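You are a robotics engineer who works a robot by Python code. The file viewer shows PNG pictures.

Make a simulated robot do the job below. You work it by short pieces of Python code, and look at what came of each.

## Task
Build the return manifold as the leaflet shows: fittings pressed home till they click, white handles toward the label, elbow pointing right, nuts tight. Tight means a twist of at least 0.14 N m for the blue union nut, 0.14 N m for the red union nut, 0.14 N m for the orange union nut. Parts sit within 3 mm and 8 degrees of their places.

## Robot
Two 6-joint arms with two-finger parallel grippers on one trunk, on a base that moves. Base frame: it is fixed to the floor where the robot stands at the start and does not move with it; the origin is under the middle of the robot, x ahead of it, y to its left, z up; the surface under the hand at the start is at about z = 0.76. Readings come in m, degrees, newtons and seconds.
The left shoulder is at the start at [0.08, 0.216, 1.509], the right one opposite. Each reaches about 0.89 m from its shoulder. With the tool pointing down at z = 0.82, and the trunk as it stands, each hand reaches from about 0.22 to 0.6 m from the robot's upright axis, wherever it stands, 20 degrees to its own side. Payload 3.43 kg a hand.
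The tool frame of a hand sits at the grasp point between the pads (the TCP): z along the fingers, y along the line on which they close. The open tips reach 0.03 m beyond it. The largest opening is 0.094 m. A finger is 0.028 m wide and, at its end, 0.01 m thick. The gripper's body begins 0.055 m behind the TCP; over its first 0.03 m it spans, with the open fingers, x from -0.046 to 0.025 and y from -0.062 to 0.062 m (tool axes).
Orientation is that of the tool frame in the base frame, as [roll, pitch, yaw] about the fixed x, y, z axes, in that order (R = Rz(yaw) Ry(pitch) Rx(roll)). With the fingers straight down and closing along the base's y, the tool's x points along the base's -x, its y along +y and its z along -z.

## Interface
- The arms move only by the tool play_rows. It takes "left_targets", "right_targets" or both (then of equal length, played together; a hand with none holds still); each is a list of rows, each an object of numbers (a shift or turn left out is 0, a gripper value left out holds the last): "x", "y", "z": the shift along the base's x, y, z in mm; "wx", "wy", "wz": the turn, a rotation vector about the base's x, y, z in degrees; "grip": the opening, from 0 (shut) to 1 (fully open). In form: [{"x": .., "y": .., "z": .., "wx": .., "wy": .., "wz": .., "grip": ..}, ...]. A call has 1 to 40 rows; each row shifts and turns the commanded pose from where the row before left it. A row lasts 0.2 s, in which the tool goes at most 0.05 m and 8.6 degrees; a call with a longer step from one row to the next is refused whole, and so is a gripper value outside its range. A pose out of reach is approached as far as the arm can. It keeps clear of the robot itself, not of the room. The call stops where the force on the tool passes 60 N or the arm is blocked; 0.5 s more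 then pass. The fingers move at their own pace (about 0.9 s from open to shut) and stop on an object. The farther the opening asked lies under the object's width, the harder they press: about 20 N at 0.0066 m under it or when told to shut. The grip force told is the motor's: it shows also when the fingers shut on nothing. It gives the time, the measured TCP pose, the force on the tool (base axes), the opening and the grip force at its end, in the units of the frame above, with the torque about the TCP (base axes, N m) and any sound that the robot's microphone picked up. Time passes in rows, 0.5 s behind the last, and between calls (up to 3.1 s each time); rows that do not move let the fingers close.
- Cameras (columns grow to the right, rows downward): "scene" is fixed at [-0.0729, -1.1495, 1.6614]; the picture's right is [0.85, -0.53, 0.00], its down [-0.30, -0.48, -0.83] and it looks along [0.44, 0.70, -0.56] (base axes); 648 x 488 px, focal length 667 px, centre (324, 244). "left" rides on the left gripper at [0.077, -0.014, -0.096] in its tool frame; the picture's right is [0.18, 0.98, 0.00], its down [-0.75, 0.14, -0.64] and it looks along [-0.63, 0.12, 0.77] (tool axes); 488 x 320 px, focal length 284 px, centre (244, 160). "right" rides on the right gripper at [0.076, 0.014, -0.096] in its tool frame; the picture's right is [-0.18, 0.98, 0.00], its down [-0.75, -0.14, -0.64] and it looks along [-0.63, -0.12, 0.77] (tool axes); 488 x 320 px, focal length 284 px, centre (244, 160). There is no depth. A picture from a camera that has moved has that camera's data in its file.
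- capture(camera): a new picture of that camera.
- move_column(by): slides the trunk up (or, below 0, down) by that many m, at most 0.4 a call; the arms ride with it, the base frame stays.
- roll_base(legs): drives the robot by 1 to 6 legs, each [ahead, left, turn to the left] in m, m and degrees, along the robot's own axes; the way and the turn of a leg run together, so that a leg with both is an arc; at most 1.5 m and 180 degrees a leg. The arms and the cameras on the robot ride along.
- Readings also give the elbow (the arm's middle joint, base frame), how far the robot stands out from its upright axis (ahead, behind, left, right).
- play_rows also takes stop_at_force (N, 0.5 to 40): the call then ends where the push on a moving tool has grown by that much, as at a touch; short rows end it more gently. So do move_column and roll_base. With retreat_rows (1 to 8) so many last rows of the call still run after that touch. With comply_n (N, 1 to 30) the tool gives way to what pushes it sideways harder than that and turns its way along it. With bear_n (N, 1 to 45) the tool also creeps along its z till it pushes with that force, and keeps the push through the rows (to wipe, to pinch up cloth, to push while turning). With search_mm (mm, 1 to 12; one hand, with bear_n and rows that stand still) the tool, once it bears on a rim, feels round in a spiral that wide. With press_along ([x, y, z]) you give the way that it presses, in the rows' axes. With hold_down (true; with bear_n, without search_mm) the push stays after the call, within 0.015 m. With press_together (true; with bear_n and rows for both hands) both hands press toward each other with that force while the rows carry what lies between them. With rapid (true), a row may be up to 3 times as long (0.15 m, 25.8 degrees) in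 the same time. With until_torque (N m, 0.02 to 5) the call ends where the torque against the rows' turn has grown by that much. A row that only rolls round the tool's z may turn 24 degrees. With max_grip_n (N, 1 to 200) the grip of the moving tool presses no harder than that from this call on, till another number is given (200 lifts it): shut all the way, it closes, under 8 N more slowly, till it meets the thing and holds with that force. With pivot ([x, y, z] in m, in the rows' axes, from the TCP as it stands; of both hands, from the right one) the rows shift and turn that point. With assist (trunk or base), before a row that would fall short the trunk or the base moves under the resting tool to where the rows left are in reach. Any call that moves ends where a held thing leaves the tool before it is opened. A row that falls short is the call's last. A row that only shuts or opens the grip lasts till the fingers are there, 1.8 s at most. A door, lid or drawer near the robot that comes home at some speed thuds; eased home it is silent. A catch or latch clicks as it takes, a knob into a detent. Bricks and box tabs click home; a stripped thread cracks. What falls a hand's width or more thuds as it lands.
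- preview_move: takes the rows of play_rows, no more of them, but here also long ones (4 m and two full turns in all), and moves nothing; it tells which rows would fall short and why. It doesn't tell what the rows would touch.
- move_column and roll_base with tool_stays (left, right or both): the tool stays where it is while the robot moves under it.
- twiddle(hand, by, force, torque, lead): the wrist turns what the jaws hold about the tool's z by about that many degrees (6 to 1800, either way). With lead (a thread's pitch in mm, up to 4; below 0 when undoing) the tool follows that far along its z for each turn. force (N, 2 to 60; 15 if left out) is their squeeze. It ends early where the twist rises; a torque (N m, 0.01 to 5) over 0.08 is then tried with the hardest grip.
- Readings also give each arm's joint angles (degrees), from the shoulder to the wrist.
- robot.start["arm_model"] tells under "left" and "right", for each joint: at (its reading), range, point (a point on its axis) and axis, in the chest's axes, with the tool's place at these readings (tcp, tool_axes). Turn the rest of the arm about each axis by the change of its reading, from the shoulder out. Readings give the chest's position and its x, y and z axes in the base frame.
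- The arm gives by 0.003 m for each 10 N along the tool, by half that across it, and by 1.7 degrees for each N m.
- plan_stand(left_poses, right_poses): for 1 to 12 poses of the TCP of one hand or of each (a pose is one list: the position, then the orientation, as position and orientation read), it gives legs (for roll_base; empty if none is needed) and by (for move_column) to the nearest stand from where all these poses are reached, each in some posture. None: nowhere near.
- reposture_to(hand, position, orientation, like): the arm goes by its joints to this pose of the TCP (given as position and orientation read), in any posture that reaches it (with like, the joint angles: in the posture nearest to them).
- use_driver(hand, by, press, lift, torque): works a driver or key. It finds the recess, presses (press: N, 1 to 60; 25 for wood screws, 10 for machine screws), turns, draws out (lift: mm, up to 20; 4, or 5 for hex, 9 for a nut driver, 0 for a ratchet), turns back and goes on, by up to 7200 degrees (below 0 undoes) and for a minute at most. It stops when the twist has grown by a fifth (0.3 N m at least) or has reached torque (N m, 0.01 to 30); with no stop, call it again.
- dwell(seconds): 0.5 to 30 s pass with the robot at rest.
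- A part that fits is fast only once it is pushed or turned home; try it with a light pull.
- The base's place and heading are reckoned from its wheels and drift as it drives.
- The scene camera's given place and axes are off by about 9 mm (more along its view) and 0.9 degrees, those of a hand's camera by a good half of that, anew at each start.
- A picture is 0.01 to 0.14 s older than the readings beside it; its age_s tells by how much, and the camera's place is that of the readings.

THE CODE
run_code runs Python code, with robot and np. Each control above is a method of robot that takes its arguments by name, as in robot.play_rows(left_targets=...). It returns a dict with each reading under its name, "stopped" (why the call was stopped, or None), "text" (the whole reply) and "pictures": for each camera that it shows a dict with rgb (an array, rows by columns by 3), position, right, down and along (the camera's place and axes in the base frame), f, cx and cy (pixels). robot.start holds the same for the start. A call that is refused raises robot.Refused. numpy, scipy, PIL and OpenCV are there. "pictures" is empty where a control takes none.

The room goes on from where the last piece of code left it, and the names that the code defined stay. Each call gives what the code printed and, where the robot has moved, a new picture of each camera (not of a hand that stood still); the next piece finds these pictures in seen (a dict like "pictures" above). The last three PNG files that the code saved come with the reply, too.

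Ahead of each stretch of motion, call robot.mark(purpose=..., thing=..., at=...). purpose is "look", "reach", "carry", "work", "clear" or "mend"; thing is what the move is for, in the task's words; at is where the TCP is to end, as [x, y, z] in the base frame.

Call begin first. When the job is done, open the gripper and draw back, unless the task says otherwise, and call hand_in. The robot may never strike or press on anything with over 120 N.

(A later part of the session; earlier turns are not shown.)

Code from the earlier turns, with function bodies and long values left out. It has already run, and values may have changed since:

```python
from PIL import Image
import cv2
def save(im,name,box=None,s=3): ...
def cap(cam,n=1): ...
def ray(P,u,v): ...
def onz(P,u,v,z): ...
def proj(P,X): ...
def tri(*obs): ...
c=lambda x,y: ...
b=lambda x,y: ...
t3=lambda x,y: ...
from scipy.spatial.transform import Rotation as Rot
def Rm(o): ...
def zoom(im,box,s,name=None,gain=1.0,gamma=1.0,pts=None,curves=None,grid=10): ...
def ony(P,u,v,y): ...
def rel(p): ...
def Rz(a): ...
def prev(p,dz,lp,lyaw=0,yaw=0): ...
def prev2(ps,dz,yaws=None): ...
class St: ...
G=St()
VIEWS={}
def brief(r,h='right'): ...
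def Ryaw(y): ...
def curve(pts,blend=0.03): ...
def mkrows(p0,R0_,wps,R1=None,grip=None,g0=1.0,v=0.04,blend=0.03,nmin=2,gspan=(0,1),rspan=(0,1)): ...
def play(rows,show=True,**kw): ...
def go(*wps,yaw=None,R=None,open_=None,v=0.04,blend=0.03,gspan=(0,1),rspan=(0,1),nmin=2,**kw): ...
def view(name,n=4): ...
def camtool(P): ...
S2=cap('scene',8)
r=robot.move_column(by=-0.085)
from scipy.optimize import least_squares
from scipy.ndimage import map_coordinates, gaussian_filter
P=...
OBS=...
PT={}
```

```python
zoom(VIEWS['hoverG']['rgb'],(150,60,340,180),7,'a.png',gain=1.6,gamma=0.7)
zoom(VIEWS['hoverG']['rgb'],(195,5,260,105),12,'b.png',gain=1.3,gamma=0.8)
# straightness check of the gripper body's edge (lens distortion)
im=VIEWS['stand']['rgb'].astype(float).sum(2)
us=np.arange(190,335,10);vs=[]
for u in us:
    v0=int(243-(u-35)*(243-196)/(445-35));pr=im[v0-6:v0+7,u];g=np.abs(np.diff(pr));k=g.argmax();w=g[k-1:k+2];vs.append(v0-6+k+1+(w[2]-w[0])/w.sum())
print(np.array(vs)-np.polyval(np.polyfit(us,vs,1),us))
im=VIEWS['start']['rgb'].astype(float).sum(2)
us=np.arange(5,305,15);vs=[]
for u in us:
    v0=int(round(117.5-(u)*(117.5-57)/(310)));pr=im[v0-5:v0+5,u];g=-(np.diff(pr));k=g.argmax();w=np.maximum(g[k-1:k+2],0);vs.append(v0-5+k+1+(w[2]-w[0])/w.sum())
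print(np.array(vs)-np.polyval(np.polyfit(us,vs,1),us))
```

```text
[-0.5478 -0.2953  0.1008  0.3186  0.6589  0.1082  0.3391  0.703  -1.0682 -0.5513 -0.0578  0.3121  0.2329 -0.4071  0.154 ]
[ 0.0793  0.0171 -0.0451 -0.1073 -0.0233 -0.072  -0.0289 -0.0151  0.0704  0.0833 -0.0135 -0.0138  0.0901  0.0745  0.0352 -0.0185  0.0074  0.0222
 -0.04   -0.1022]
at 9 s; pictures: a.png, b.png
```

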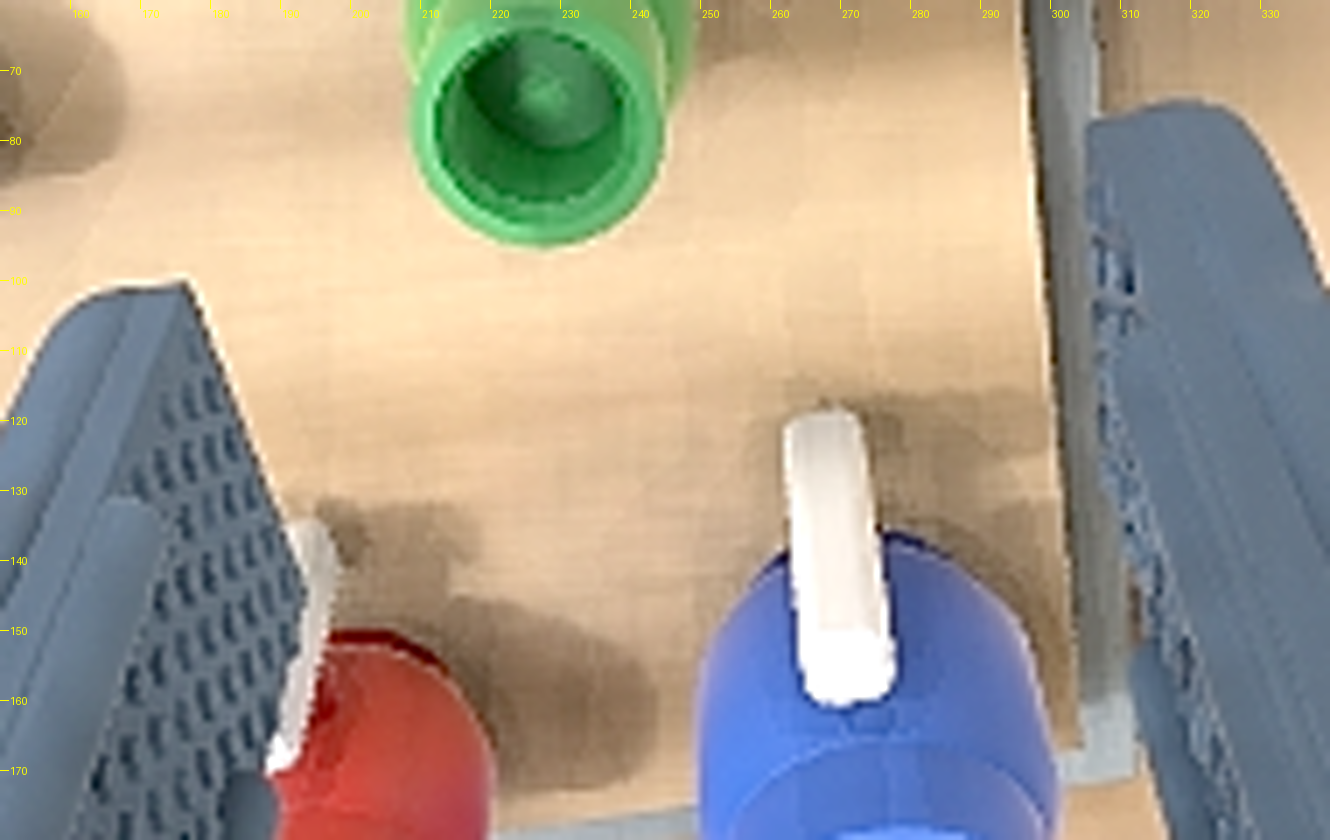

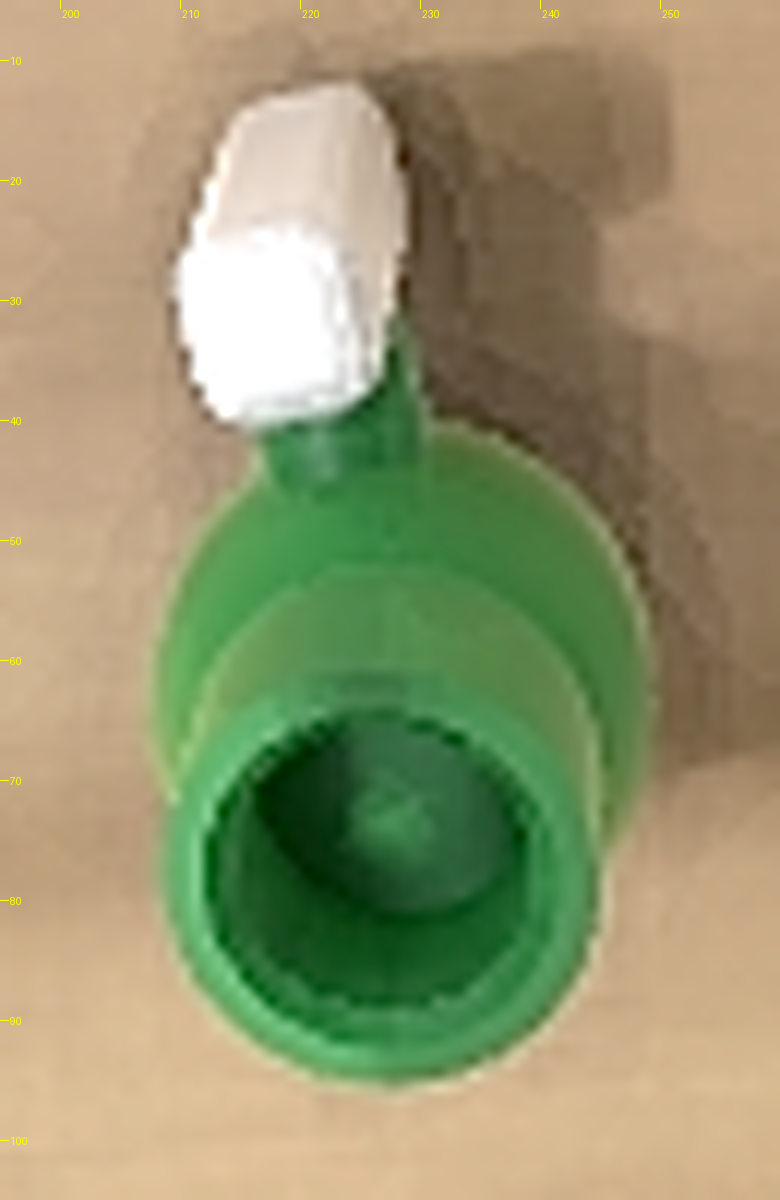

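```python
Cn=np.array([[-0.1850,0.9827,0],[-0.7538,-0.1419,-0.6416],[-0.6305,-0.1187,0.7671]]).T
u_,_,vt=np.linalg.svd(Cn);Cn=u_@vt; tn=np.array([0.076,0.014,-0.096])
CAL=dict(t=tn.copy(),R=Cn.copy(),f=284.5)
def mkcam(p,R,cal=None,rgb=None):
    cal=cal or CAL; A=R@cal['R']
    return dict(position=p+R@cal['t'],right=A[:,0],down=A[:,1],along=A[:,2],f=cal['f'],cx=244.,cy=160.,rgb=rgb)
def toolcam(rgb=None): return mkcam(np.zeros(3),np.eye(3),None,rgb)
def circ(c,r,n=72,a=None):
    a=np.linspace(0,2*np.pi,n,endpoint=False) if a is None else a
    return np.asarray(c)+r*np.stack([np.cos(a),np.sin(a),0*a],1)
def gripmask(P):
    # True where the gripper hides the scene
    m=np.zeros((320,488),np.uint8); o=P['open']
    cv2.fillPoly(m,[np.int32([[0,242],[488,188],[488,320],[0,320]])],1)
    T=toolcam()
    for s in(-1,1):
        for (z0,z1,y0,y1) in((0.031,-0.06,0.000,0.012),(0.008,-0.06,-0.002,0.019)):
            pts=proj(T,[[x,s*(o/2+y),z] for x in(-.015,.015) for y in(y0,y1) for z in(z0,z1)])
            cv2.fillConvexPoly(m,cv2.convexHull(np.int32(pts.round())),1)
    return cv2.dilate(m,np.ones((5,5),np.uint8))>0
def edges(P,C,c,r,w=2.5,pol=0,n=72,arc=None,mask=None,thr=3.0):
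    a=np.linspace(0,2*np.pi,n,endpoint=False) if arc is None else np.radians(np.linspace(arc[0],arc[1],n))
    q=proj(C,circ(c,r,a=a));t=proj(C,circ(c,r,a=a+1e-3))-q;t/=np.linalg.norm(t,axis=1)[:,None]
    nr=np.stack([t[:,1],-t[:,0]],1);nr*=np.sign(((q-proj(C,c))*nr).sum(1))[:,None]
    s=np.arange(-w-1,w+1.01,0.125);im=P['rgb'].astype(np.float32);H_,W_=im.shape[:2]
    pr=0
    for dt in(-0.6,0,0.6):
        XY=q[:,None]+nr[:,None]*s[None,:,None]+t[:,None]*dt
        pr=pr+np.stack([map_coordinates(im[...,k],[XY[...,1]-.5,XY[...,0]-.5],order=3,mode='nearest') for k in range(3)],-1)/3
    g=(pr[:,8:]-pr[:,:-8]);sc=s[4:-4]
    m=np.linalg.norm(g,axis=2) if pol==0 else np.maximum(pol*g.sum(2)/1.7,0)
    out=[]
    for i in range(n):
        u,v=q[i]
        if not(2<u<W_-2 and 2<v<H_-2):continue
        if mask is not None and mask[int(v),int(u)]:continue
        mi=m[i];pk=[k for k in range(1,len(mi)-1) if mi[k]>=mi[k-1] and mi[k]>mi[k+1] and abs(sc[k])<=w and mi[k]>thr]
        if not pk:continue
        k=max(pk,key=lambda k:mi[k]*np.exp(-0.5*(sc[k]/w)**2))
        out.append(q[i]+nr[i]*sc[k])
    return np.array(out).reshape(-1,2)
def cres(C,c,r,E):
    # distance (px) of edge points from the projected circle
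    d=C['along']+np.outer((E[:,0]-C['cx'])/C['f'],C['right'])+np.outer((E[:,1]-C['cy'])/C['f'],C['down'])
    X=C['position']+d*((c[2]-C['position'][2])/d[:,2])[:,None]
    a=np.arctan2(X[:,1]-c[1],X[:,0]-c[0]);q=proj(C,circ(c,r,a=a));t=proj(C,circ(c,r,a=a+1e-3))-q;t/=np.linalg.norm(t,axis=1)[:,None]
    return (E-q)[:,0]*t[:,1]-(E-q)[:,1]*t[:,0]
FING=[(0.094,1,-1,(142.7,106)),(0.094,-1,-1,(164,149)),(0.094,1,1,(341.7,70.5)),(0.094,-1,1,(340.4,123.3)),
      (0.0601,1,-1,(176.4,100.1)),(0.0601,-1,-1,(193.8,144.3)),(0.0601,1,1,(305.2,77.0)),(0.0601,-1,1,(306.6,127.5))]
def BA(OBSpx,PT,sig=0.4,pre=('start','turn25'),verbose=True):
    vs=list(OBSpx);ns=sorted({n for o in OBSpx.values() for n in o})
    x0=np.r_[np.zeros(7),np.zeros(3),np.zeros(3),np.zeros(6*len(vs)),np.concatenate([PT[n]*1000 for n in ns])]
    def unpack(x):
        cal=dict(t=tn+x[:3]/1000,R=Rot.from_rotvec(x[3:6],degrees=True).as_matrix()@Cn,f=284.5+x[6])
        cams={}
        for i,v in enumerate(vs):
            d=x[13+6*i:19+6*i];P=VIEWS[v]
            p=P['pose0']+d[:3]/1000;R=Rot.from_rotvec(d[3:],degrees=True).as_matrix()@P['R0']
            if v in pre: p=Rz(x[9])@p+np.r_[x[7:9]/1000,0];R=Rz(x[9])@R
            cams[v]=mkcam(p,R,cal,P['rgb'])
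        pts={n:x[13+6*len(vs)+3*i:][:3]/1000 for i,n in enumerate(ns)}
        return cal,cams,pts
    def res(x):
        cal,cams,pts=unpack(x);o=[x[:3]/3.5,x[3:6]/0.4,x[6:7]/0.5,x[7:9]/5,x[9:10]/0.7,x[10:13]/np.array([1.5,0.5,0.7])]
        o.append((x[13:13+6*len(vs)].reshape(-1,6)/np.array([.5,.5,.5,.08,.08,.08])).ravel())
        T=mkcam(np.zeros(3),np.eye(3),cal)
        for op,sx,sy,uv in FING: o.append((proj(T,[sx*(0.014+x[11]/1000),sy*(op/2+x[10]/1000),0.03+x[12]/1000])-uv)/0.5)
        for v in vs:
            for n,uv in OBSpx[v].items(): o.append((proj(cams[v],pts[n])-uv)/sig)
        return np.concatenate(o)
    s=least_squares(res,x0,loss='soft_l1',f_scale=2);cal,cams,pts=unpack(s.x)
    cov=np.linalg.inv(s.jac.T@s.jac);sd=np.sqrt(np.diag(cov))
    if verbose:
        print('mount',s.x[:7],'sd',sd[:7]);print('frame',s.x[7:10],'finger',s.x[10:13],sd[10:13],'cost',s.cost)
        for i,v in enumerate(vs):print(v,s.x[13+6*i:19+6*i].round(2),{n:round(float(np.linalg.norm(proj(cams[v],pts[n])-uv)),1) for n,uv in OBSpx[v].items()})
    return cal,cams,pts
def setpose(P):
    # mean of the two noisy readings of the pose
    A=np.stack([P['right'],P['down'],P['along']],1)@Cn.T
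    R=Rot.from_matrix([A,Rm(P['ori'])]).mean().as_matrix()
    P['R0']=R;P['pose0']=(P['tcp']+P['position']-A@tn)/2
for k,P in VIEWS.items(): setpose(P);print(k,(P['pose0']-P['cmd'])*1000,Rot.from_matrix(P['R0']@P['cmdR'].T).as_rotvec(degrees=True))
OB={v:{n:np.array(t3(*uv)) for n,uv in o.items()} for v,o in OBS.items()}
cal,cams,pts=BA(OB,PT,sig=0.6);CAL.update(cal)
for n in pts:print(n,pts[n])
```

```text
start [0.2558 0.5176 0.628 ] [ 0.102  -0.0286  0.0255]
turn25 [-0.2472  0.6558  0.7193] [0.0694 0.0845 0.0323]
stand [-0.85    0.9074 -0.4591] [0.0244 0.0159 0.0246]
mid [-1.9936 -0.0801 -0.8707] [-0.0759  0.0722 -0.0761]
aboveG [-1.0623 -0.186   0.8565] [-0.161   0.1918 -0.0874]
hoverG [-1.2558 -0.0357  1.5055] [ 0.0387  0.0764 -0.0858]
mount [-3.4268  0.1747  1.0309  0.1638  0.1585  0.0488  0.0214] sd [0.9833 0.6331 1.4415 0.2068 0.2774 0.1437 0.4957]
frame [ 2.7264  1.1987 -0.8008] finger [ 0.8122 -0.0615 -0.0403] [0.4146 0.1775 0.689 ] cost 25.961396065204738
start [ 0.06 -0.06  0.13 -0.02 -0.01 -0.  ] {'pB': 0.3, 'pR': 0.2, 'c1': 0.4, 'bB': 0.7, 'nR': 0.1, 'eO': 1.0, 'eB': 1.7, 'c2': 0.5, 'l1': 0.1, 'l2': 0.4, 'l3': 0.2}
turn25 [-0.03  0.07 -0.23  0.03  0.03 -0.01] {'pB': 0.2, 'pR': 0.2, 'c1': 0.3, 'bB': 0.9, 'nR': 0.1, 'eR': 0.6, 'nB': 0.4, 'l1': 0.1, 'l2': 0.4, 'l3': 0.2}
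stand [ 0.05  0.11  0.24 -0.01 -0.01  0.05] {'nB': 0.8, 'eB': 1.4, 'vO': 0.1, 'bB': 0.2, 'c2': 0.7}
mid [-0.16 -0.26  0.01 -0.    0.02 -0.06] {'eO': 0.8, 'eB': 0.7, 'vO': 0.1, 'vR': 0.2, 'nB': 0.4, 'c2': 0.3, 'eR': 0.6}
aboveG [ 0.11  0.04 -0.05  0.02 -0.01  0.01] {'vG': 0.1, 'vB': 0.2, 'vR': 0.3, 'eO': 0.1, 'eB': 0.2}
hoverG [-0.02  0.09 -0.1   0.01  0.    0.01] {'vG': 0.1, 'vB': 0.1, 'eB': 0.2, 'vR': 0.4}
bB [ 0.6851 -0.2609  0.8118]
c1 [ 0.4779 -0.1859  0.7765]
c2 [ 0.6415 -0.1834  0.7698]
eB [0.6564 0.0198 0.7957]
eO [0.58   0.0093 0.7942]
eR [ 0.5757 -0.1191  0.7939]
l1 [ 0.4882 -0.3432  0.7774]
l2 [ 0.5138 -0.3481  0.7656]
l3 [ 0.5175 -0.4769  0.7585]
nB [ 0.6593 -0.0996  0.7872]
nR [ 0.3989 -0.4929  0.7776]
pB [ 0.5542 -0.2446  0.8538]
pR [ 0.5605 -0.3557  0.8457]
vB [0.6932 0.2489 0.8414]
vG [0.5889 0.2292 0.8337]
vO [0.6903 0.1049 0.8346]
vR [0.6936 0.1776 0.8348]
at 9 s; pictures: none, as the robot has not moved
```

```python
CAMS=dict(cams)
def cam(v):
    P=VIEWS[v] if isinstance(v,str) else v
    if isinstance(v,str) and v in CAMS: return CAMS[v]
    setpose(P);return mkcam(P['pose0'],P['R0'],None,P['rgb'])
def fitring(views,c,radii,pols,fixz=False,fixr=False,ws=(2.5,1.5,1.2),arcs=None,show=None,usemask=True):
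    # views: list of (picture, camera)
    c=np.array(c,float);radii=np.array(radii,float);arcs=arcs or [None]*len(radii)
    ms=[gripmask(P) if usemask and 'open' in P else None for P,C in views]
    for w in ws:
        E=[[edges(P,C,c,r,w,pol,mask=m,arc=a) for r,pol,a in zip(radii,pols,arcs)] for (P,C),m in zip(views,ms)]
        def un(x): return c+np.r_[x[:2],0 if fixz else x[2]]/1000,radii+(0 if fixr else x[3:]/1000)
        def res(x):
            cc,rr=un(x);return np.concatenate([cres(C,cc,r,e) for (P,C),Ev in zip(views,E) for r,e in zip(rr,Ev) if len(e)]+[x*1e-2])
        s=least_squares(res,np.zeros(3+len(radii)),loss='cauchy',f_scale=0.3);c,radii=un(s.x)
    rms=np.median(np.abs(s.fun))*1.48
    if show:
        tiles=[]
        for (P,C),Ev in zip(views,E):
            q=proj(C,circ(c,max(radii)));x0,y0=np.maximum(q.min(0)-8,0).astype(int);x1,y1=np.minimum(q.max(0)+8,[P['rgb'].shape[1],P['rgb'].shape[0]]).astype(int)
            if x1-x0<4 or y1-y0<4: continue
            tiles.append(zoom(P['rgb'],(x0,y0,x1,y1),max(2,int(420/max(x1-x0,y1-y0))),gain=1.3,gamma=0.75,curves=[proj(C,circ(c,r,48)) for r in radii]))
        TILES.extend(tiles)
    return c,radii,round(float(rms),2),len(s.fun)
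TILES=[]
def sheet(name,cols=3):
    if not TILES:return
    w=max(t.width for t in TILES);h=max(t.height for t in TILES);I=Image.new('RGB',(w*min(cols,len(TILES)),h*((len(TILES)+cols-1)//cols)))
    for i,t in enumerate(TILES):I.paste(t,(w*(i%cols),h*(i//cols)))
    I.save(name);TILES.clear()
def vc(*ns): return [(VIEWS[n],cam(n)) for n in ns]
FIT={}
for n,vs,rr in [('vG',('aboveG','hoverG'),(0.0088,0.0113)),('vB',('aboveG','hoverG'),(0.0165,0.019)),('vR',('mid','aboveG','hoverG'),(0.0125,0.015)),('vO',('stand','mid'),(0.010,0.0125))]:
    FIT[n]=fitring(vc(*vs),pts[n],rr,(1,0),show=True);print(n,FIT[n])
sheet('a.png')
for n,vs,rr in [('eB',('stand','mid','aboveG','hoverG'),(0.0165,0.019)),('eO',('mid','aboveG'),(0.0105,0.013))]:
    FIT[n]=fitring(vc(*vs),pts[n],rr,(1,0),show=True);print(n,FIT[n])
sheet('b.png')
```

```text
vG (array([0.5923, 0.2277, 0.8257]), array([0.0098, 0.0121]), 0.26, 291)
vB (array([0.6917, 0.2491, 0.8423]), array([0.0161, 0.0185]), 0.46, 286)
vR (array([0.6914, 0.1775, 0.8367]), array([0.0126, 0.0153]), 0.43, 338)
vO (array([0.6908, 0.105 , 0.8351]), array([0.0116, 0.0116]), 0.29, 228)
eB (array([0.6576, 0.0195, 0.7965]), array([0.0174, 0.0174]), 0.42, 577)
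eO (array([0.5807, 0.0089, 0.7952]), array([0.0116, 0.0116]), 0.12, 293)
at 9 s; pictures: a.png, b.png
```

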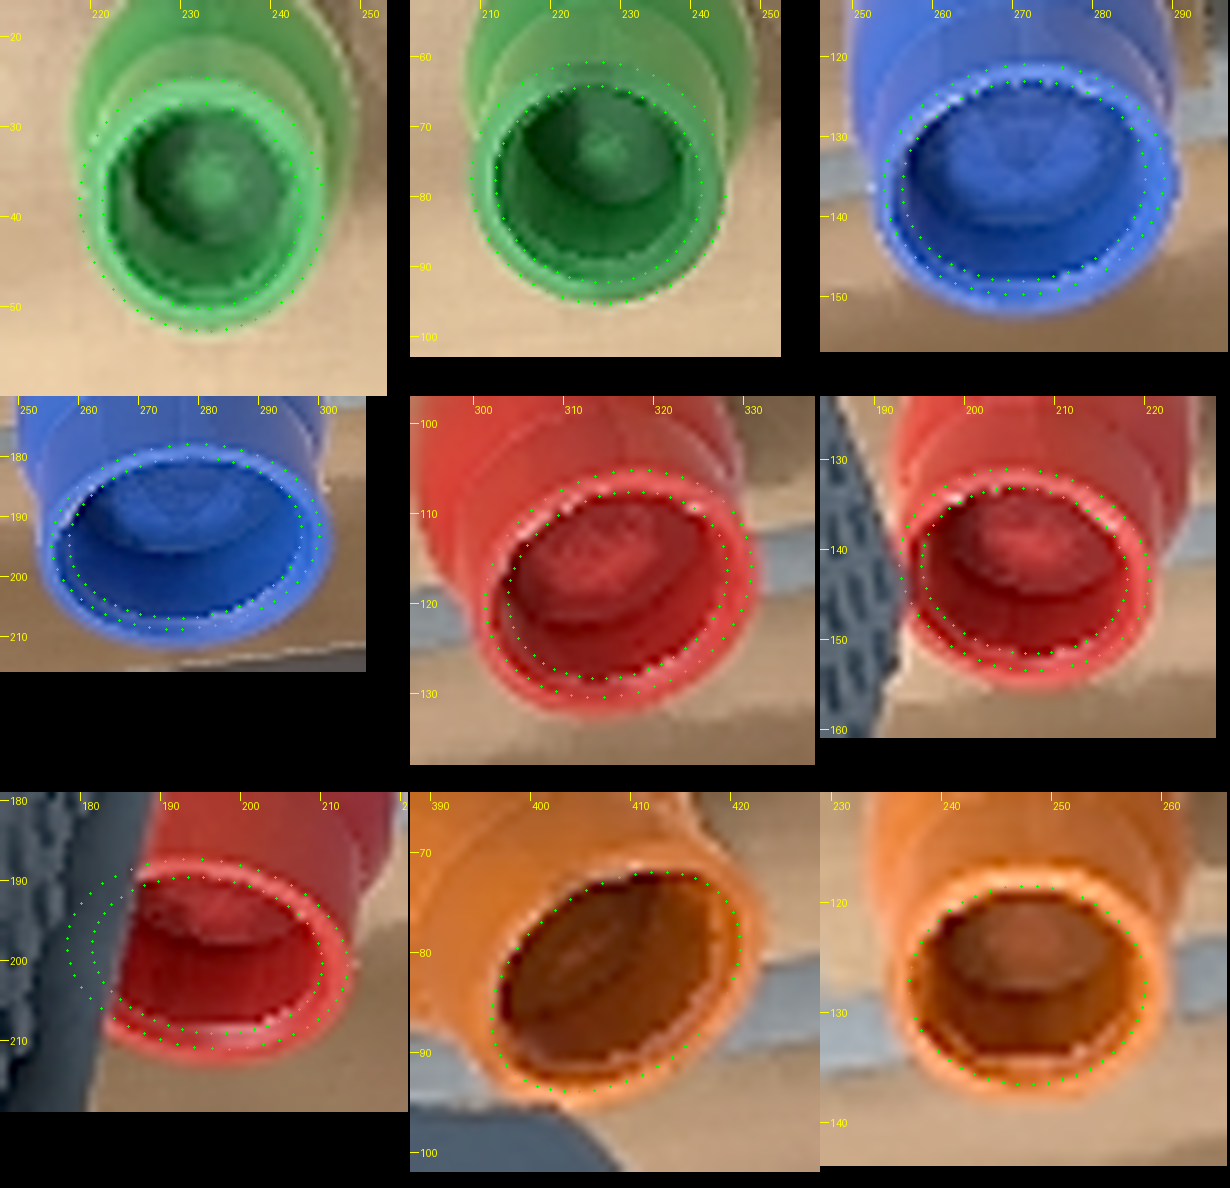

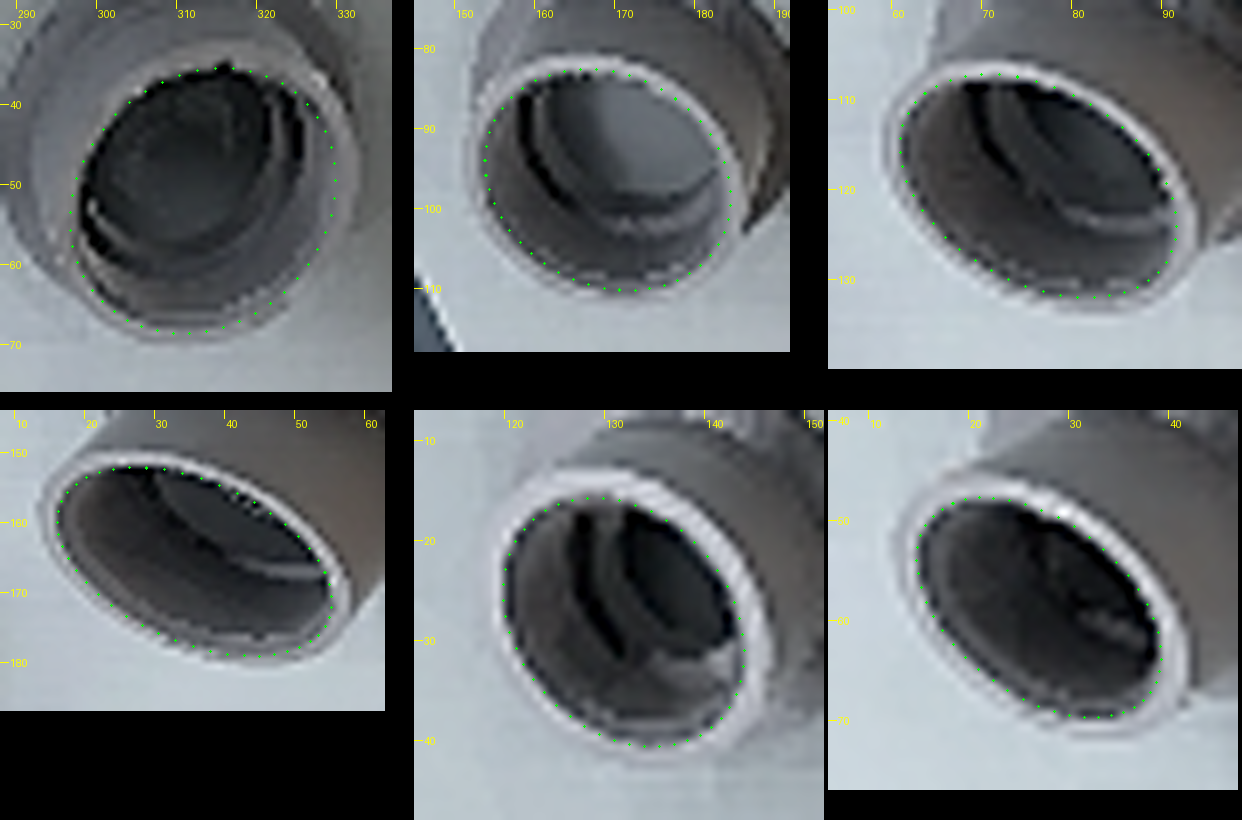

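```python
def fitrim(views,c,ro,ri,fixz=False,fixr=False,ws=(2.0,1.2,1.0),show=None,half=105,ihalf=70,polo=0):
    c=np.array(c,float);radii=np.array([ro,ri],float)
    ms=[gripmask(P) if 'open' in P else None for P,C in views]
    for w in ws:
        E=[]
        for (P,C),m in zip(views,ms):
            d=c-C['position'];a=np.degrees(np.arctan2(d[1],d[0]))
            E.append([edges(P,C,c,radii[0],w,polo,mask=m,arc=(a-half,a+half),n=50),edges(P,C,c,radii[1],w,1,mask=m,arc=(a+180-ihalf,a+180+ihalf),n=34)])
        def un(x): return c+np.r_[x[:2],0 if fixz else x[2]]/1000,radii+(0 if fixr else x[3:]/1000)
        def res(x):
            cc,rr=un(x);return np.concatenate([cres(C,cc,r,e) for (P,C),Ev in zip(views,E) for r,e in zip(rr,Ev) if len(e)]+[x*1e-2])
        s=least_squares(res,np.zeros(5),loss='cauchy',f_scale=0.25);c,radii=un(s.x)
    if show:
        for (P,C),Ev in zip(views,E):
            q=proj(C,circ(c,max(radii)));x0,y0=np.maximum(q.min(0)-8,0).astype(int);x1,y1=np.minimum(q.max(0)+8,[P['rgb'].shape[1],P['rgb'].shape[0]]).astype(int)
            if x1-x0<4 or y1-y0<4: continue
            TILES.append(zoom(P['rgb'],(x0,y0,x1,y1),max(2,int(400/max(x1-x0,y1-y0))),gain=1.2,gamma=0.8,curves=[proj(C,circ(c,r,36)) for r in radii]))
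    return c,radii,round(float(np.median(np.abs(s.fun))*1.48),2),len(s.fun)
for n,vs,c0,rr in [('vG',('mid','aboveG','hoverG'),(0.590,0.229,0.831),(0.0118,0.0096)),('vB',('aboveG','hoverG'),pts['vB'],(0.0195,0.0172)),('vR',('mid','aboveG','hoverG'),pts['vR'],(0.016,0.0138)),('vO',('stand','mid'),pts['vO'],(0.0137,0.0115))]:
    FIT[n]=fitrim(vc(*vs),c0,*rr,show=True);print(n,FIT[n])
sheet('a.png',4)
for n,vs,rr in [('eB',('stand','mid','aboveG','hoverG'),(0.0195,0.0175)),('eO',('mid','aboveG'),(0.0138,0.0116))]:
    FIT[n]=fitrim(vc(*vs),pts[n],*rr,show=False);print(n,FIT[n])
```

```text
vG (array([0.5913, 0.2282, 0.8284]), array([0.012 , 0.0096]), 0.31, 204)
vB (array([0.6952, 0.2501, 0.8415]), array([0.0191, 0.0189]), 0.27, 144)
vR (array([0.6921, 0.1769, 0.8373]), array([0.0165, 0.0137]), 0.19, 201)
vO (array([0.6903, 0.105 , 0.832 ]), array([0.014 , 0.0094]), 0.39, 136)
eB (array([0.6569, 0.0194, 0.7953]), array([0.0189, 0.0163]), 0.38, 333)
eO (array([0.5807, 0.009 , 0.7952]), array([0.0116, 0.0114]), 0.18, 173)
at 9 s; pictures: a.png
```

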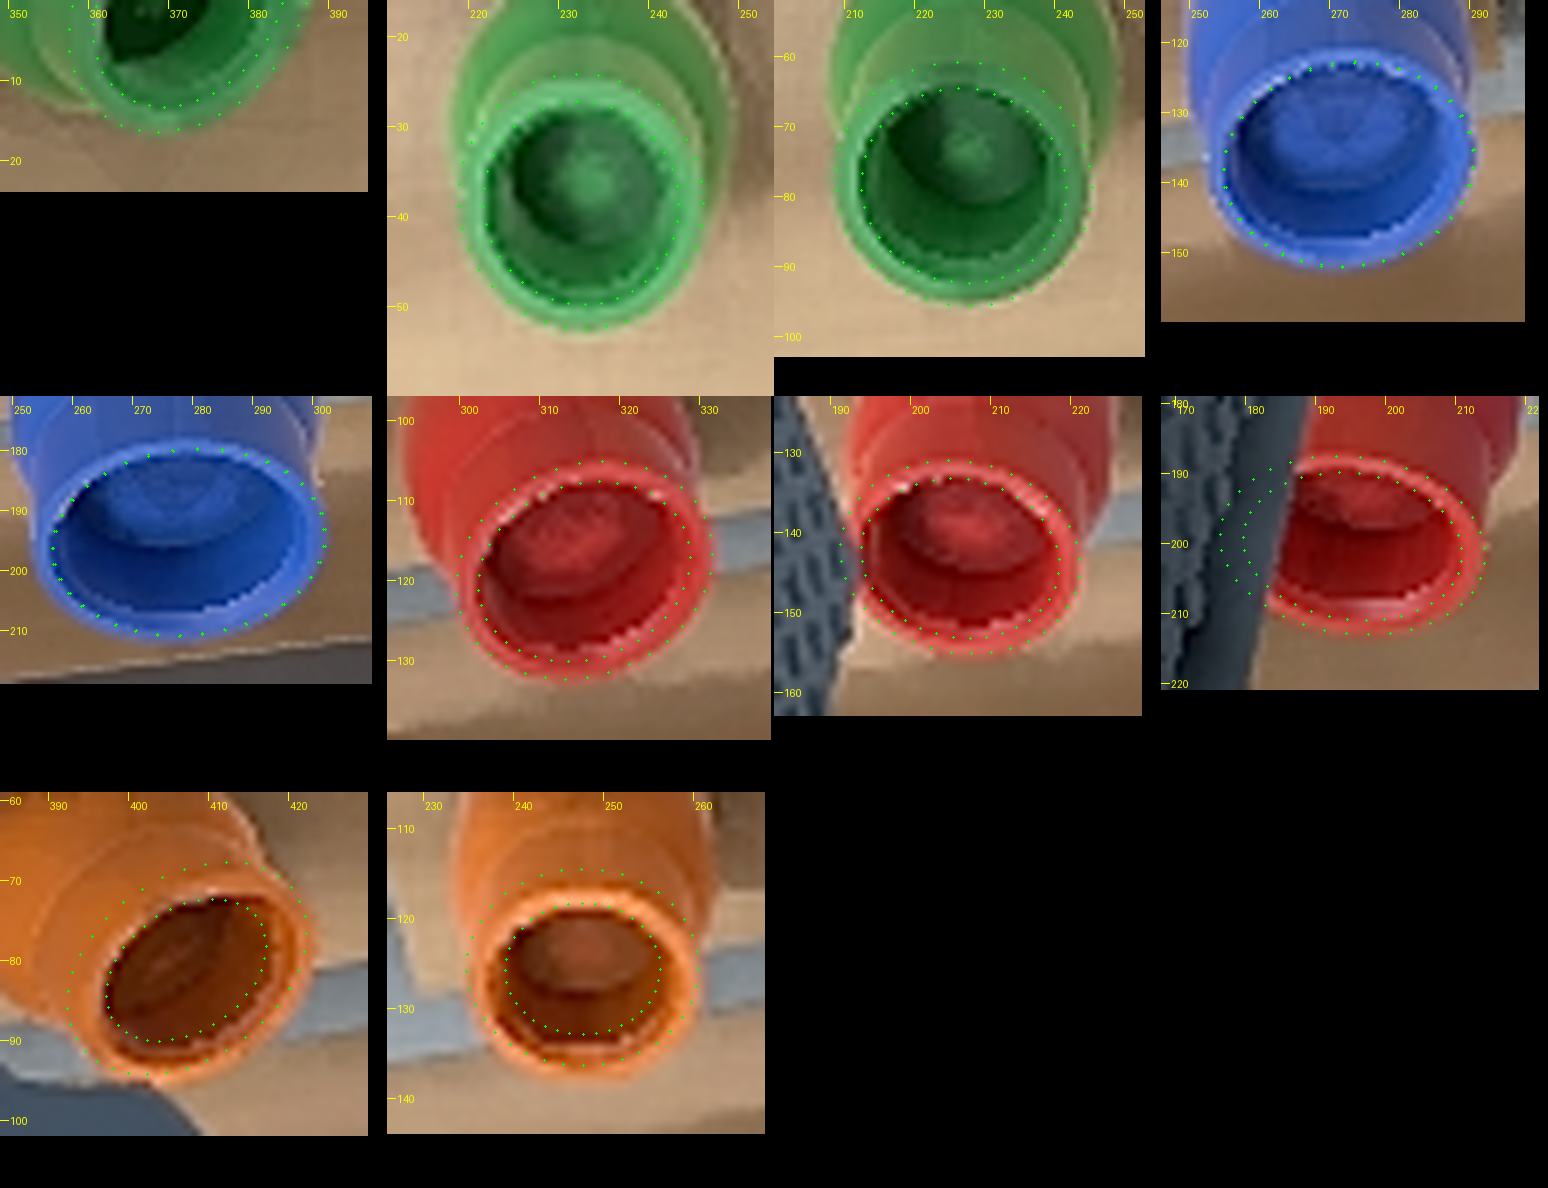

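```python
z6=lambda x,y:np.array([180+x/6,140+y/6])
SO=dict(vB=z6(679,108),vR=z6(762,186),vO=z6(852,267),vG=z6(501,219),eO=z6(738,526),eB=z6(893,458),eR=z6(902,685),nB=z6(1060,605),bB=z6(1366,735),c2=z6(1143,767),c1=z6(782,914),
        pB=z6(1064,747),pR=np.array(c(360,251)),nR=np.array(c(237,641)),l1=np.array(c(222,410)),l2=np.array(c(256,394)),l3=np.array(c(412,543)))
As=np.stack([S2['right'],S2['down'],S2['along']],1);u_,_,vt=np.linalg.svd(As);As=u_@vt
def BA(OBSpx,PT,SO,sig=0.5,pre=('start','turn25'),verbose=True,extra=None):
    vs=list(OBSpx);ns=sorted({n for o in OBSpx.values() for n in o});N0=19
    x0=np.r_[np.zeros(N0),np.zeros(6*len(vs)),np.concatenate([PT[n]*1000 for n in ns])]
    def unpack(x):
        cal=dict(t=tn+x[:3]/1000,R=Rot.from_rotvec(x[3:6],degrees=True).as_matrix()@Cn,f=284.5+x[6])
        cams={}
        for i,v in enumerate(vs):
            d=x[N0+6*i:N0+6+6*i];P=VIEWS[v]
            p=P['pose0']+d[:3]/1000;R=Rot.from_rotvec(d[3:],degrees=True).as_matrix()@P['R0']
            if v in pre: p=Rz(x[9])@p+np.r_[x[7:9]/1000,0];R=Rz(x[9])@R
            cams[v]=mkcam(p,R,cal,P['rgb']);cams[v]['p']=p;cams[v]['R']=R
        A=Rot.from_rotvec(x[16:19],degrees=True).as_matrix()@As
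        cams['scene']=dict(position=S2['position']+x[13:16]/1000,right=A[:,0],down=A[:,1],along=A[:,2],f=667.,cx=324.,cy=244.)
        pts={n:x[N0+6*len(vs)+3*i:][:3]/1000 for i,n in enumerate(ns)}
        return cal,cams,pts
    def res(x):
        cal,cams,pts=unpack(x);o=[x[:3]/3.5,x[3:6]/0.4,x[6:7]/0.5,x[7:9]/5,x[9:10]/0.7,x[10:13]/np.array([1.5,0.5,0.7]),x[13:16]/12,x[16:19]/0.9]
        o.append((x[N0:N0+6*len(vs)].reshape(-1,6)/np.array([.5,.5,.5,.08,.08,.08])).ravel())
        T=mkcam(np.zeros(3),np.eye(3),cal)
        for op,sx,sy,uv in FING: o.append((proj(T,[sx*(0.014+x[11]/1000),sy*(op/2+x[10]/1000),0.03+x[12]/1000])-uv)/0.5)
        for v in vs:
            for n,uv in OBSpx[v].items(): o.append((proj(cams[v],pts[n])-uv)/sig)
        for n,uv in SO.items():
            if n in pts:o.append((proj(cams['scene'],pts[n])-uv)/0.4)
        if extra:o.append(extra(cal,cams,pts))
        return np.concatenate(o)
    s=least_squares(res,x0,loss='soft_l1',f_scale=2);cal,cams,pts=unpack(s.x)
    cov=np.linalg.inv(s.jac.T@s.jac);sd=np.sqrt(np.diag(cov))
    if verbose:
        print('mount',s.x[:7],'sd',sd[:7]);print('frame',s.x[7:10],'finger',s.x[10:13],'scene',s.x[13:19],'cost',s.cost)
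        for i,v in enumerate(vs):print(v,s.x[N0+6*i:N0+6+6*i].round(2),{n:round(float(np.linalg.norm(proj(cams[v],pts[n])-uv)),1) for n,uv in OBSpx[v].items()})
        print('scene',{n:round(float(np.linalg.norm(proj(cams['scene'],pts[n])-uv)),1) for n,uv in SO.items() if n in pts})
    return cal,cams,pts
OB['start'].pop('eB')
OB['aboveG']['vG']=np.array([232.7,38.0]);OB['hoverG']['vG']=np.array([226.6,78.4])
cal,cams,pts=BA(OB,pts,SO);CAL.update(cal);CAMS.update(cams);SC=cams['scene']
for n in pts:print(n,pts[n])
```

```text
mount [-3.2435  0.6991  1.1713  0.3435  0.0617  0.1255 -0.0653] sd [0.9314 0.4958 1.3841 0.1569 0.2347 0.1253 0.4924]
frame [ 2.7606 -2.6903 -0.1859] finger [ 0.8316 -0.0482 -0.0687] scene [-3.7756  9.881  -6.588  -0.0341  0.1424  0.083 ] cost 35.02199366741254
start [ 0.02 -0.11 -0.05 -0.02  0.    0.06] {'pB': 0.6, 'pR': 0.5, 'c1': 0.3, 'bB': 1.0, 'nR': 0.2, 'eO': 0.4, 'c2': 0.5, 'l1': 0.4, 'l2': 0.8, 'l3': 0.2}
turn25 [ 0.    0.08  0.    0.02  0.02 -0.06] {'pB': 0.4, 'pR': 0.1, 'c1': 0.5, 'bB': 0.8, 'nR': 0.3, 'eR': 0.4, 'nB': 0.2, 'l1': 0.4, 'l2': 0.3, 'l3': 0.5}
stand [ 0.18 -0.   -0.05 -0.02 -0.02  0.03] {'nB': 0.3, 'eB': 0.6, 'vO': 0.3, 'bB': 0.1, 'c2': 0.6}
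mid [-0.33 -0.08  0.26 -0.02  0.02 -0.06] {'eO': 0.5, 'eB': 1.2, 'vO': 0.2, 'vR': 0.7, 'nB': 0.2, 'c2': 0.4, 'eR': 0.5}
aboveG [ 0.11  0.04 -0.14  0.02 -0.    0.01] {'vG': 0.3, 'vB': 0.3, 'vR': 0.2, 'eO': 0.3, 'eB': 0.3}
hoverG [ 0.01  0.06 -0.    0.02 -0.01  0.01] {'vG': 0.3, 'vB': 0.2, 'eB': 0.3, 'vR': 0.6}
scene {'vB': 0.1, 'vR': 0.4, 'vO': 0.3, 'vG': 0.1, 'eO': 0.3, 'eB': 0.1, 'eR': 0.1, 'nB': 0.4, 'bB': 0.2, 'c2': 0.2, 'c1': 0.4, 'pB': 0.4, 'pR': 0.5, 'nR': 0.4, 'l1': 0.8, 'l2': 0.6, 'l3': 0.3}
bB [ 0.6824 -0.2576  0.8175]
c1 [ 0.482 -0.185  0.772]
c2 [ 0.6405 -0.1822  0.7732]
eB [0.6572 0.0182 0.7954]
eO [0.5796 0.0094 0.7954]
eR [ 0.5753 -0.1185  0.7963]
l1 [ 0.4924 -0.3432  0.7759]
l2 [ 0.5121 -0.3432  0.7767]
l3 [ 0.5146 -0.4643  0.7753]
nB [ 0.6584 -0.099   0.7902]
nR [ 0.4024 -0.4832  0.7907]
pB [ 0.56   -0.2435  0.8505]
pR [ 0.5617 -0.3525  0.8498]
vB [0.6916 0.2487 0.8436]
vG [0.5912 0.2277 0.8277]
vO [0.6914 0.1045 0.8332]
vR [0.6926 0.1775 0.8365]
at 9 s; pictures: none, as the robot has not moved
```

```python
H_={'vG':[(cam('hoverG'),217.3,31.5),(SC,*z6(449,259))],
    'vB':[(cam('hoverG'),271,154.7),(cam('aboveG'),266,103.5),(SC,*z6(611,151))],
    'vR':[(cam('mid'),311.7,88.3),(cam('aboveG'),200,114.3),(SC,*z6(702,229))],
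    'vO':[(cam('stand'),407.5,49),(cam('mid'),242.7,99.7),(cam('aboveG'),139.7,124.3),(SC,*z6(793,308))]}
for n,ob in H_.items():
    X,e=tri(*ob);d=X-pts[n];print(n,X,e,'d',d,'yaw',np.degrees(np.arctan2(-d[1],-d[0])))
C=cam('hoverG');c0=pts['vG']
for dz in (0,0.01,0.014,0.018,0.022):print(dz,proj(C,c0+[-0.012,0,-dz]))
for n,px in dict(pO=c(499,372),pG=c(650,502)).items():print(n,onz(SC,*px,0.85))
print('tray top',tri((SC,*z6(946,388)),(cam('mid'),*t3(688,386))),'mat',tri((SC,559,375),(cam('turn25'),3,140)))
def profile(C,c0,prof,n=40): return [proj(C,circ(c0+np.array([0,0,dz]),r,n)) for dz,r in prof]
prof=[(0,0.012),(-0.016,0.012),(-0.028,0.0152)]
TILES.append(zoom(VIEWS['hoverG']['rgb'],(195,5,260,105),7,gain=1.3,gamma=0.8,curves=profile(C,c0,prof)))
TILES.append(zoom(S2['rgb'],(245,145,335,215),10,gain=1.2,gamma=0.8,curves=profile(SC,c0,prof,20)))
sheet('a.png')
```

```text
vG [0.5649 0.2271 0.8158] [0.0001, 0.0001] d [-0.0263 -0.0006 -0.0119] yaw 1.371738589667119
vB [0.657  0.2482 0.8328] [0.0002, 0.0008, 0.0006] d [-0.0346 -0.0005 -0.0108] yaw 0.8118341500825034
vR [0.6615 0.1763 0.826 ] [0.0009, 0.0004, 0.0007] d [-0.0311 -0.0012 -0.0105] yaw 2.1862066490534726
vO [0.6633 0.1046 0.8213] [0.0014, 0.001, 0.0009, 0.0003] d [-0.0281  0.0001 -0.0119] yaw -0.1596998899205996
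0 [222.4422  60.4537]
0.01 [223.4043  54.8254]
0.014 [223.7675  52.7008]
0.018 [224.1191  50.6434]
0.022 [224.4599  48.6501]
pO [ 0.5638 -0.4563  0.85  ]
pG [ 0.5653 -0.5563  0.85  ]
tray top (array([0.7213, 0.0745, 0.7807]), [0.0017, 0.0017]) mat (array([ 0.47  , -0.6661,  0.8646]), [0.1517, 0.1517])
at 9 s; pictures: a.png
```

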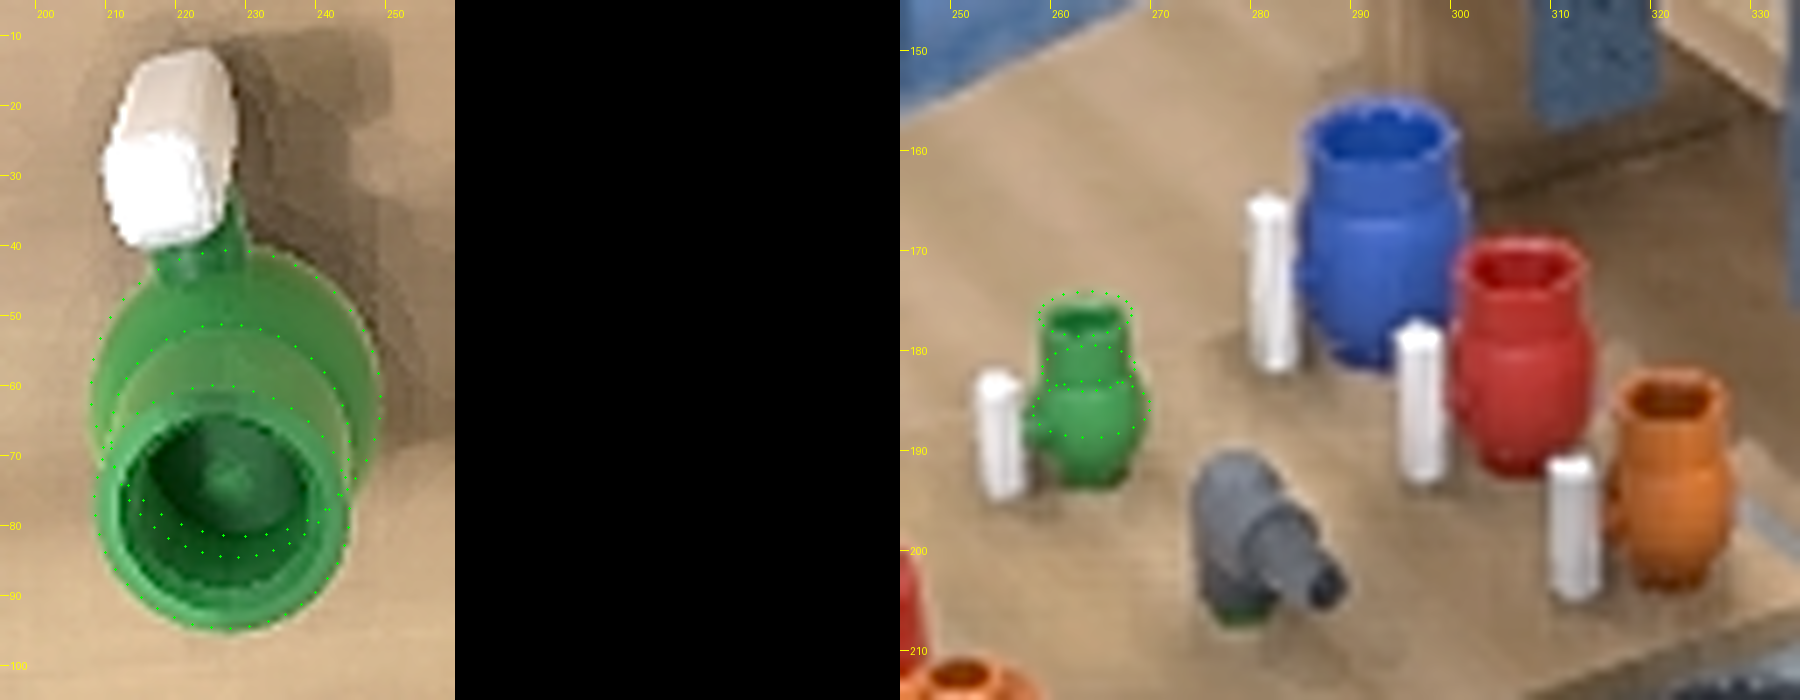

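```python
G.p=G.p+np.array([-0.0013,-0.0001,0.0008])
go((0.5912,0.2277,0.885),(0.5912,0.2277,0.8437),open_=0.044,v=0.025,blend=0.02)
P=view('gG')
T=toolcam(P['rgb'])
# tool-down camera with the TCP at the origin, base axes
def relcam(P): return mkcam(np.zeros(3),P['cmdR'],None,P['rgb'])
C=relcam(P)
zoom(P['rgb'],(170,60,330,200),7,'a.png',gain=1.4,gamma=0.75,curves=profile(C,np.array([0,0,-0.016]),[(0,0.0118),(0,0.0096),(-0.015,0.0118)]))
```

```text
stopped=None | clock=10.4 | position=[0.5911, 0.2266, 0.8436] | orientation=[-179.9, -0.2, 179.9] | force=[0.2, -0.5, 0.4] | ft_torque=[-0.02, -0.03, -0.01] | opening=0.0439 | grip_force=0.2 | joint angles=[-27.3, 23.6, 0.0, 62.7, 0.1, -86.4, 52.3] | right joints allow a turn about the tool's z of=[120.0, -220.0] | chest position=[0.1262, 0.0, 1.4232]
   cmd [0.5912 0.2277 0.8437]
at 10 s; pictures: scene, right, a.png
```

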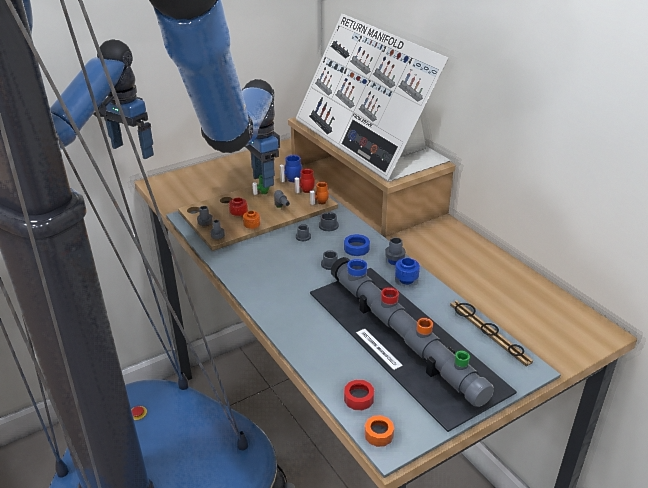

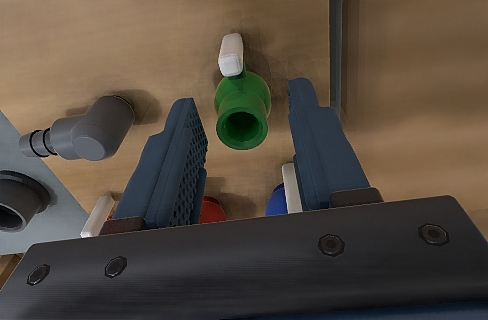

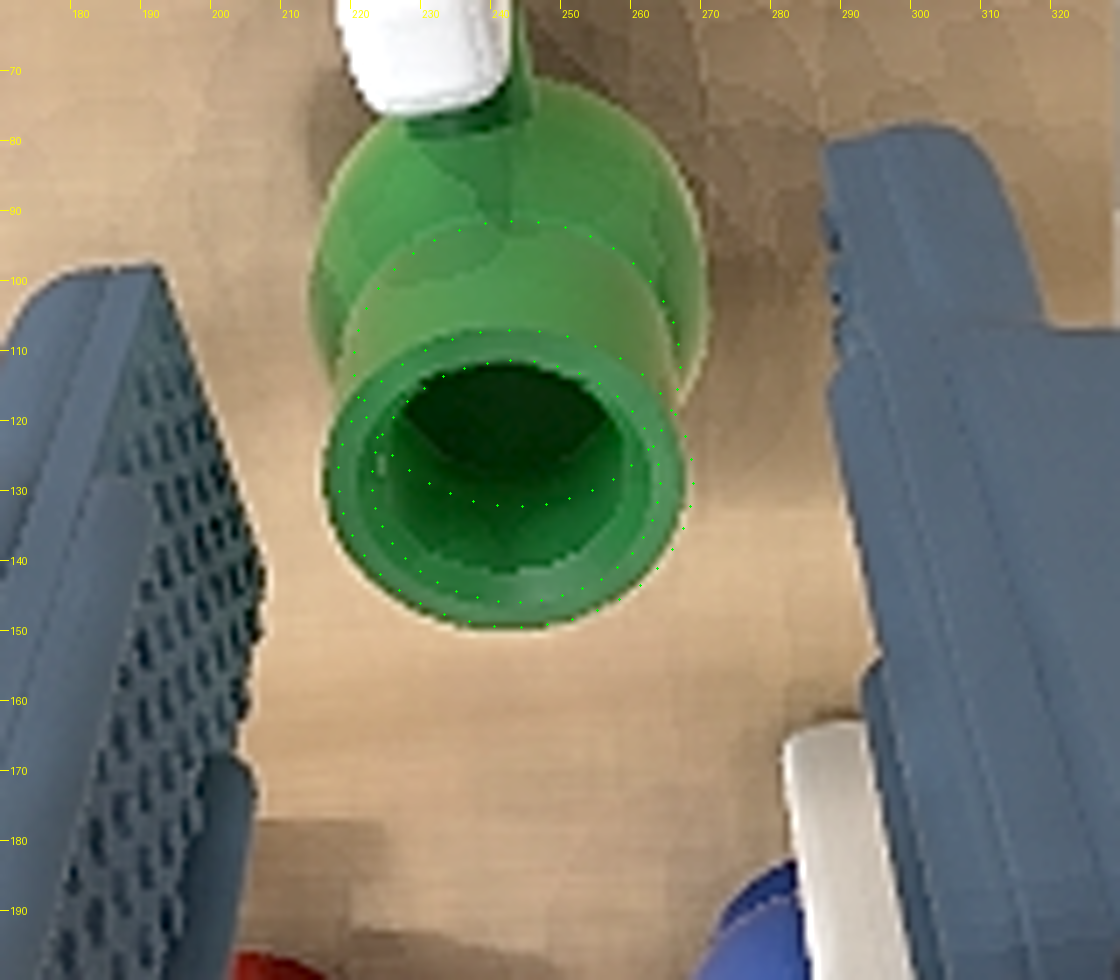

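```python
def check(rows):
    t=robot.preview_move(right_targets=rows)['text']
    return None if t.startswith('every row') else t
def go(*wps,yaw=None,R=None,open_=None,v=0.04,blend=0.03,gspan=(0,1),rspan=(0,1),nmin=2,dry=False,force=False,**kw):
    if yaw is not None: R=Ryaw(yaw)
    rows=mkrows(G.p,G.R,wps,R,None if open_ is None else min(1,open_/0.094),G.grip,v,blend,nmin,gspan,rspan)
    t=check(rows)
    if dry: print(len(rows),'rows',t); return rows
    if t and not force: raise RuntimeError(t)
    return play(rows,**kw)
def shut(**kw): return play([dict(grip=0.0)],**kw)
shut(); P=view('gG2'); C=relcam(P)
zoom(P['rgb'],(170,20,330,180),6,'a.png',gain=1.4,gamma=0.75,curves=profile(C,np.array([0,0,-0.016]),[(0,0.0118),(0,0.0096),(-0.015,0.0118)]))
go((0.5912,0.2277,0.935),(0.64,-0.1,0.95),(0.62,-0.35,0.955),(0.5653,-0.5563,0.955),blend=[0.05,0.15,0.1],dry=True)
```

```text
stopped=None | clock=11.6 | position=[0.5919, 0.2273, 0.8421] | orientation=[-179.9, -0.2, 179.9] | force=[-0.2, -0.1, 0.1] | mean force=[0.1, -0.03, -0.02] | ft_torque=[0.0, 0.01, 0.01] | opening=0.0236 | grip_force=20.2 | joint angles=[-27.3, 23.6, 0.0, 62.6, 0.1, -86.3, 52.3] | right joints allow a turn about the tool's z of=[120.0, -220.0] | chest position=[0.1262, -0.0001, 1.4232]
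   cmd [0.5912 0.2277 0.8437]
24 rows None
at 12 s; pictures: scene, right, a.png
```

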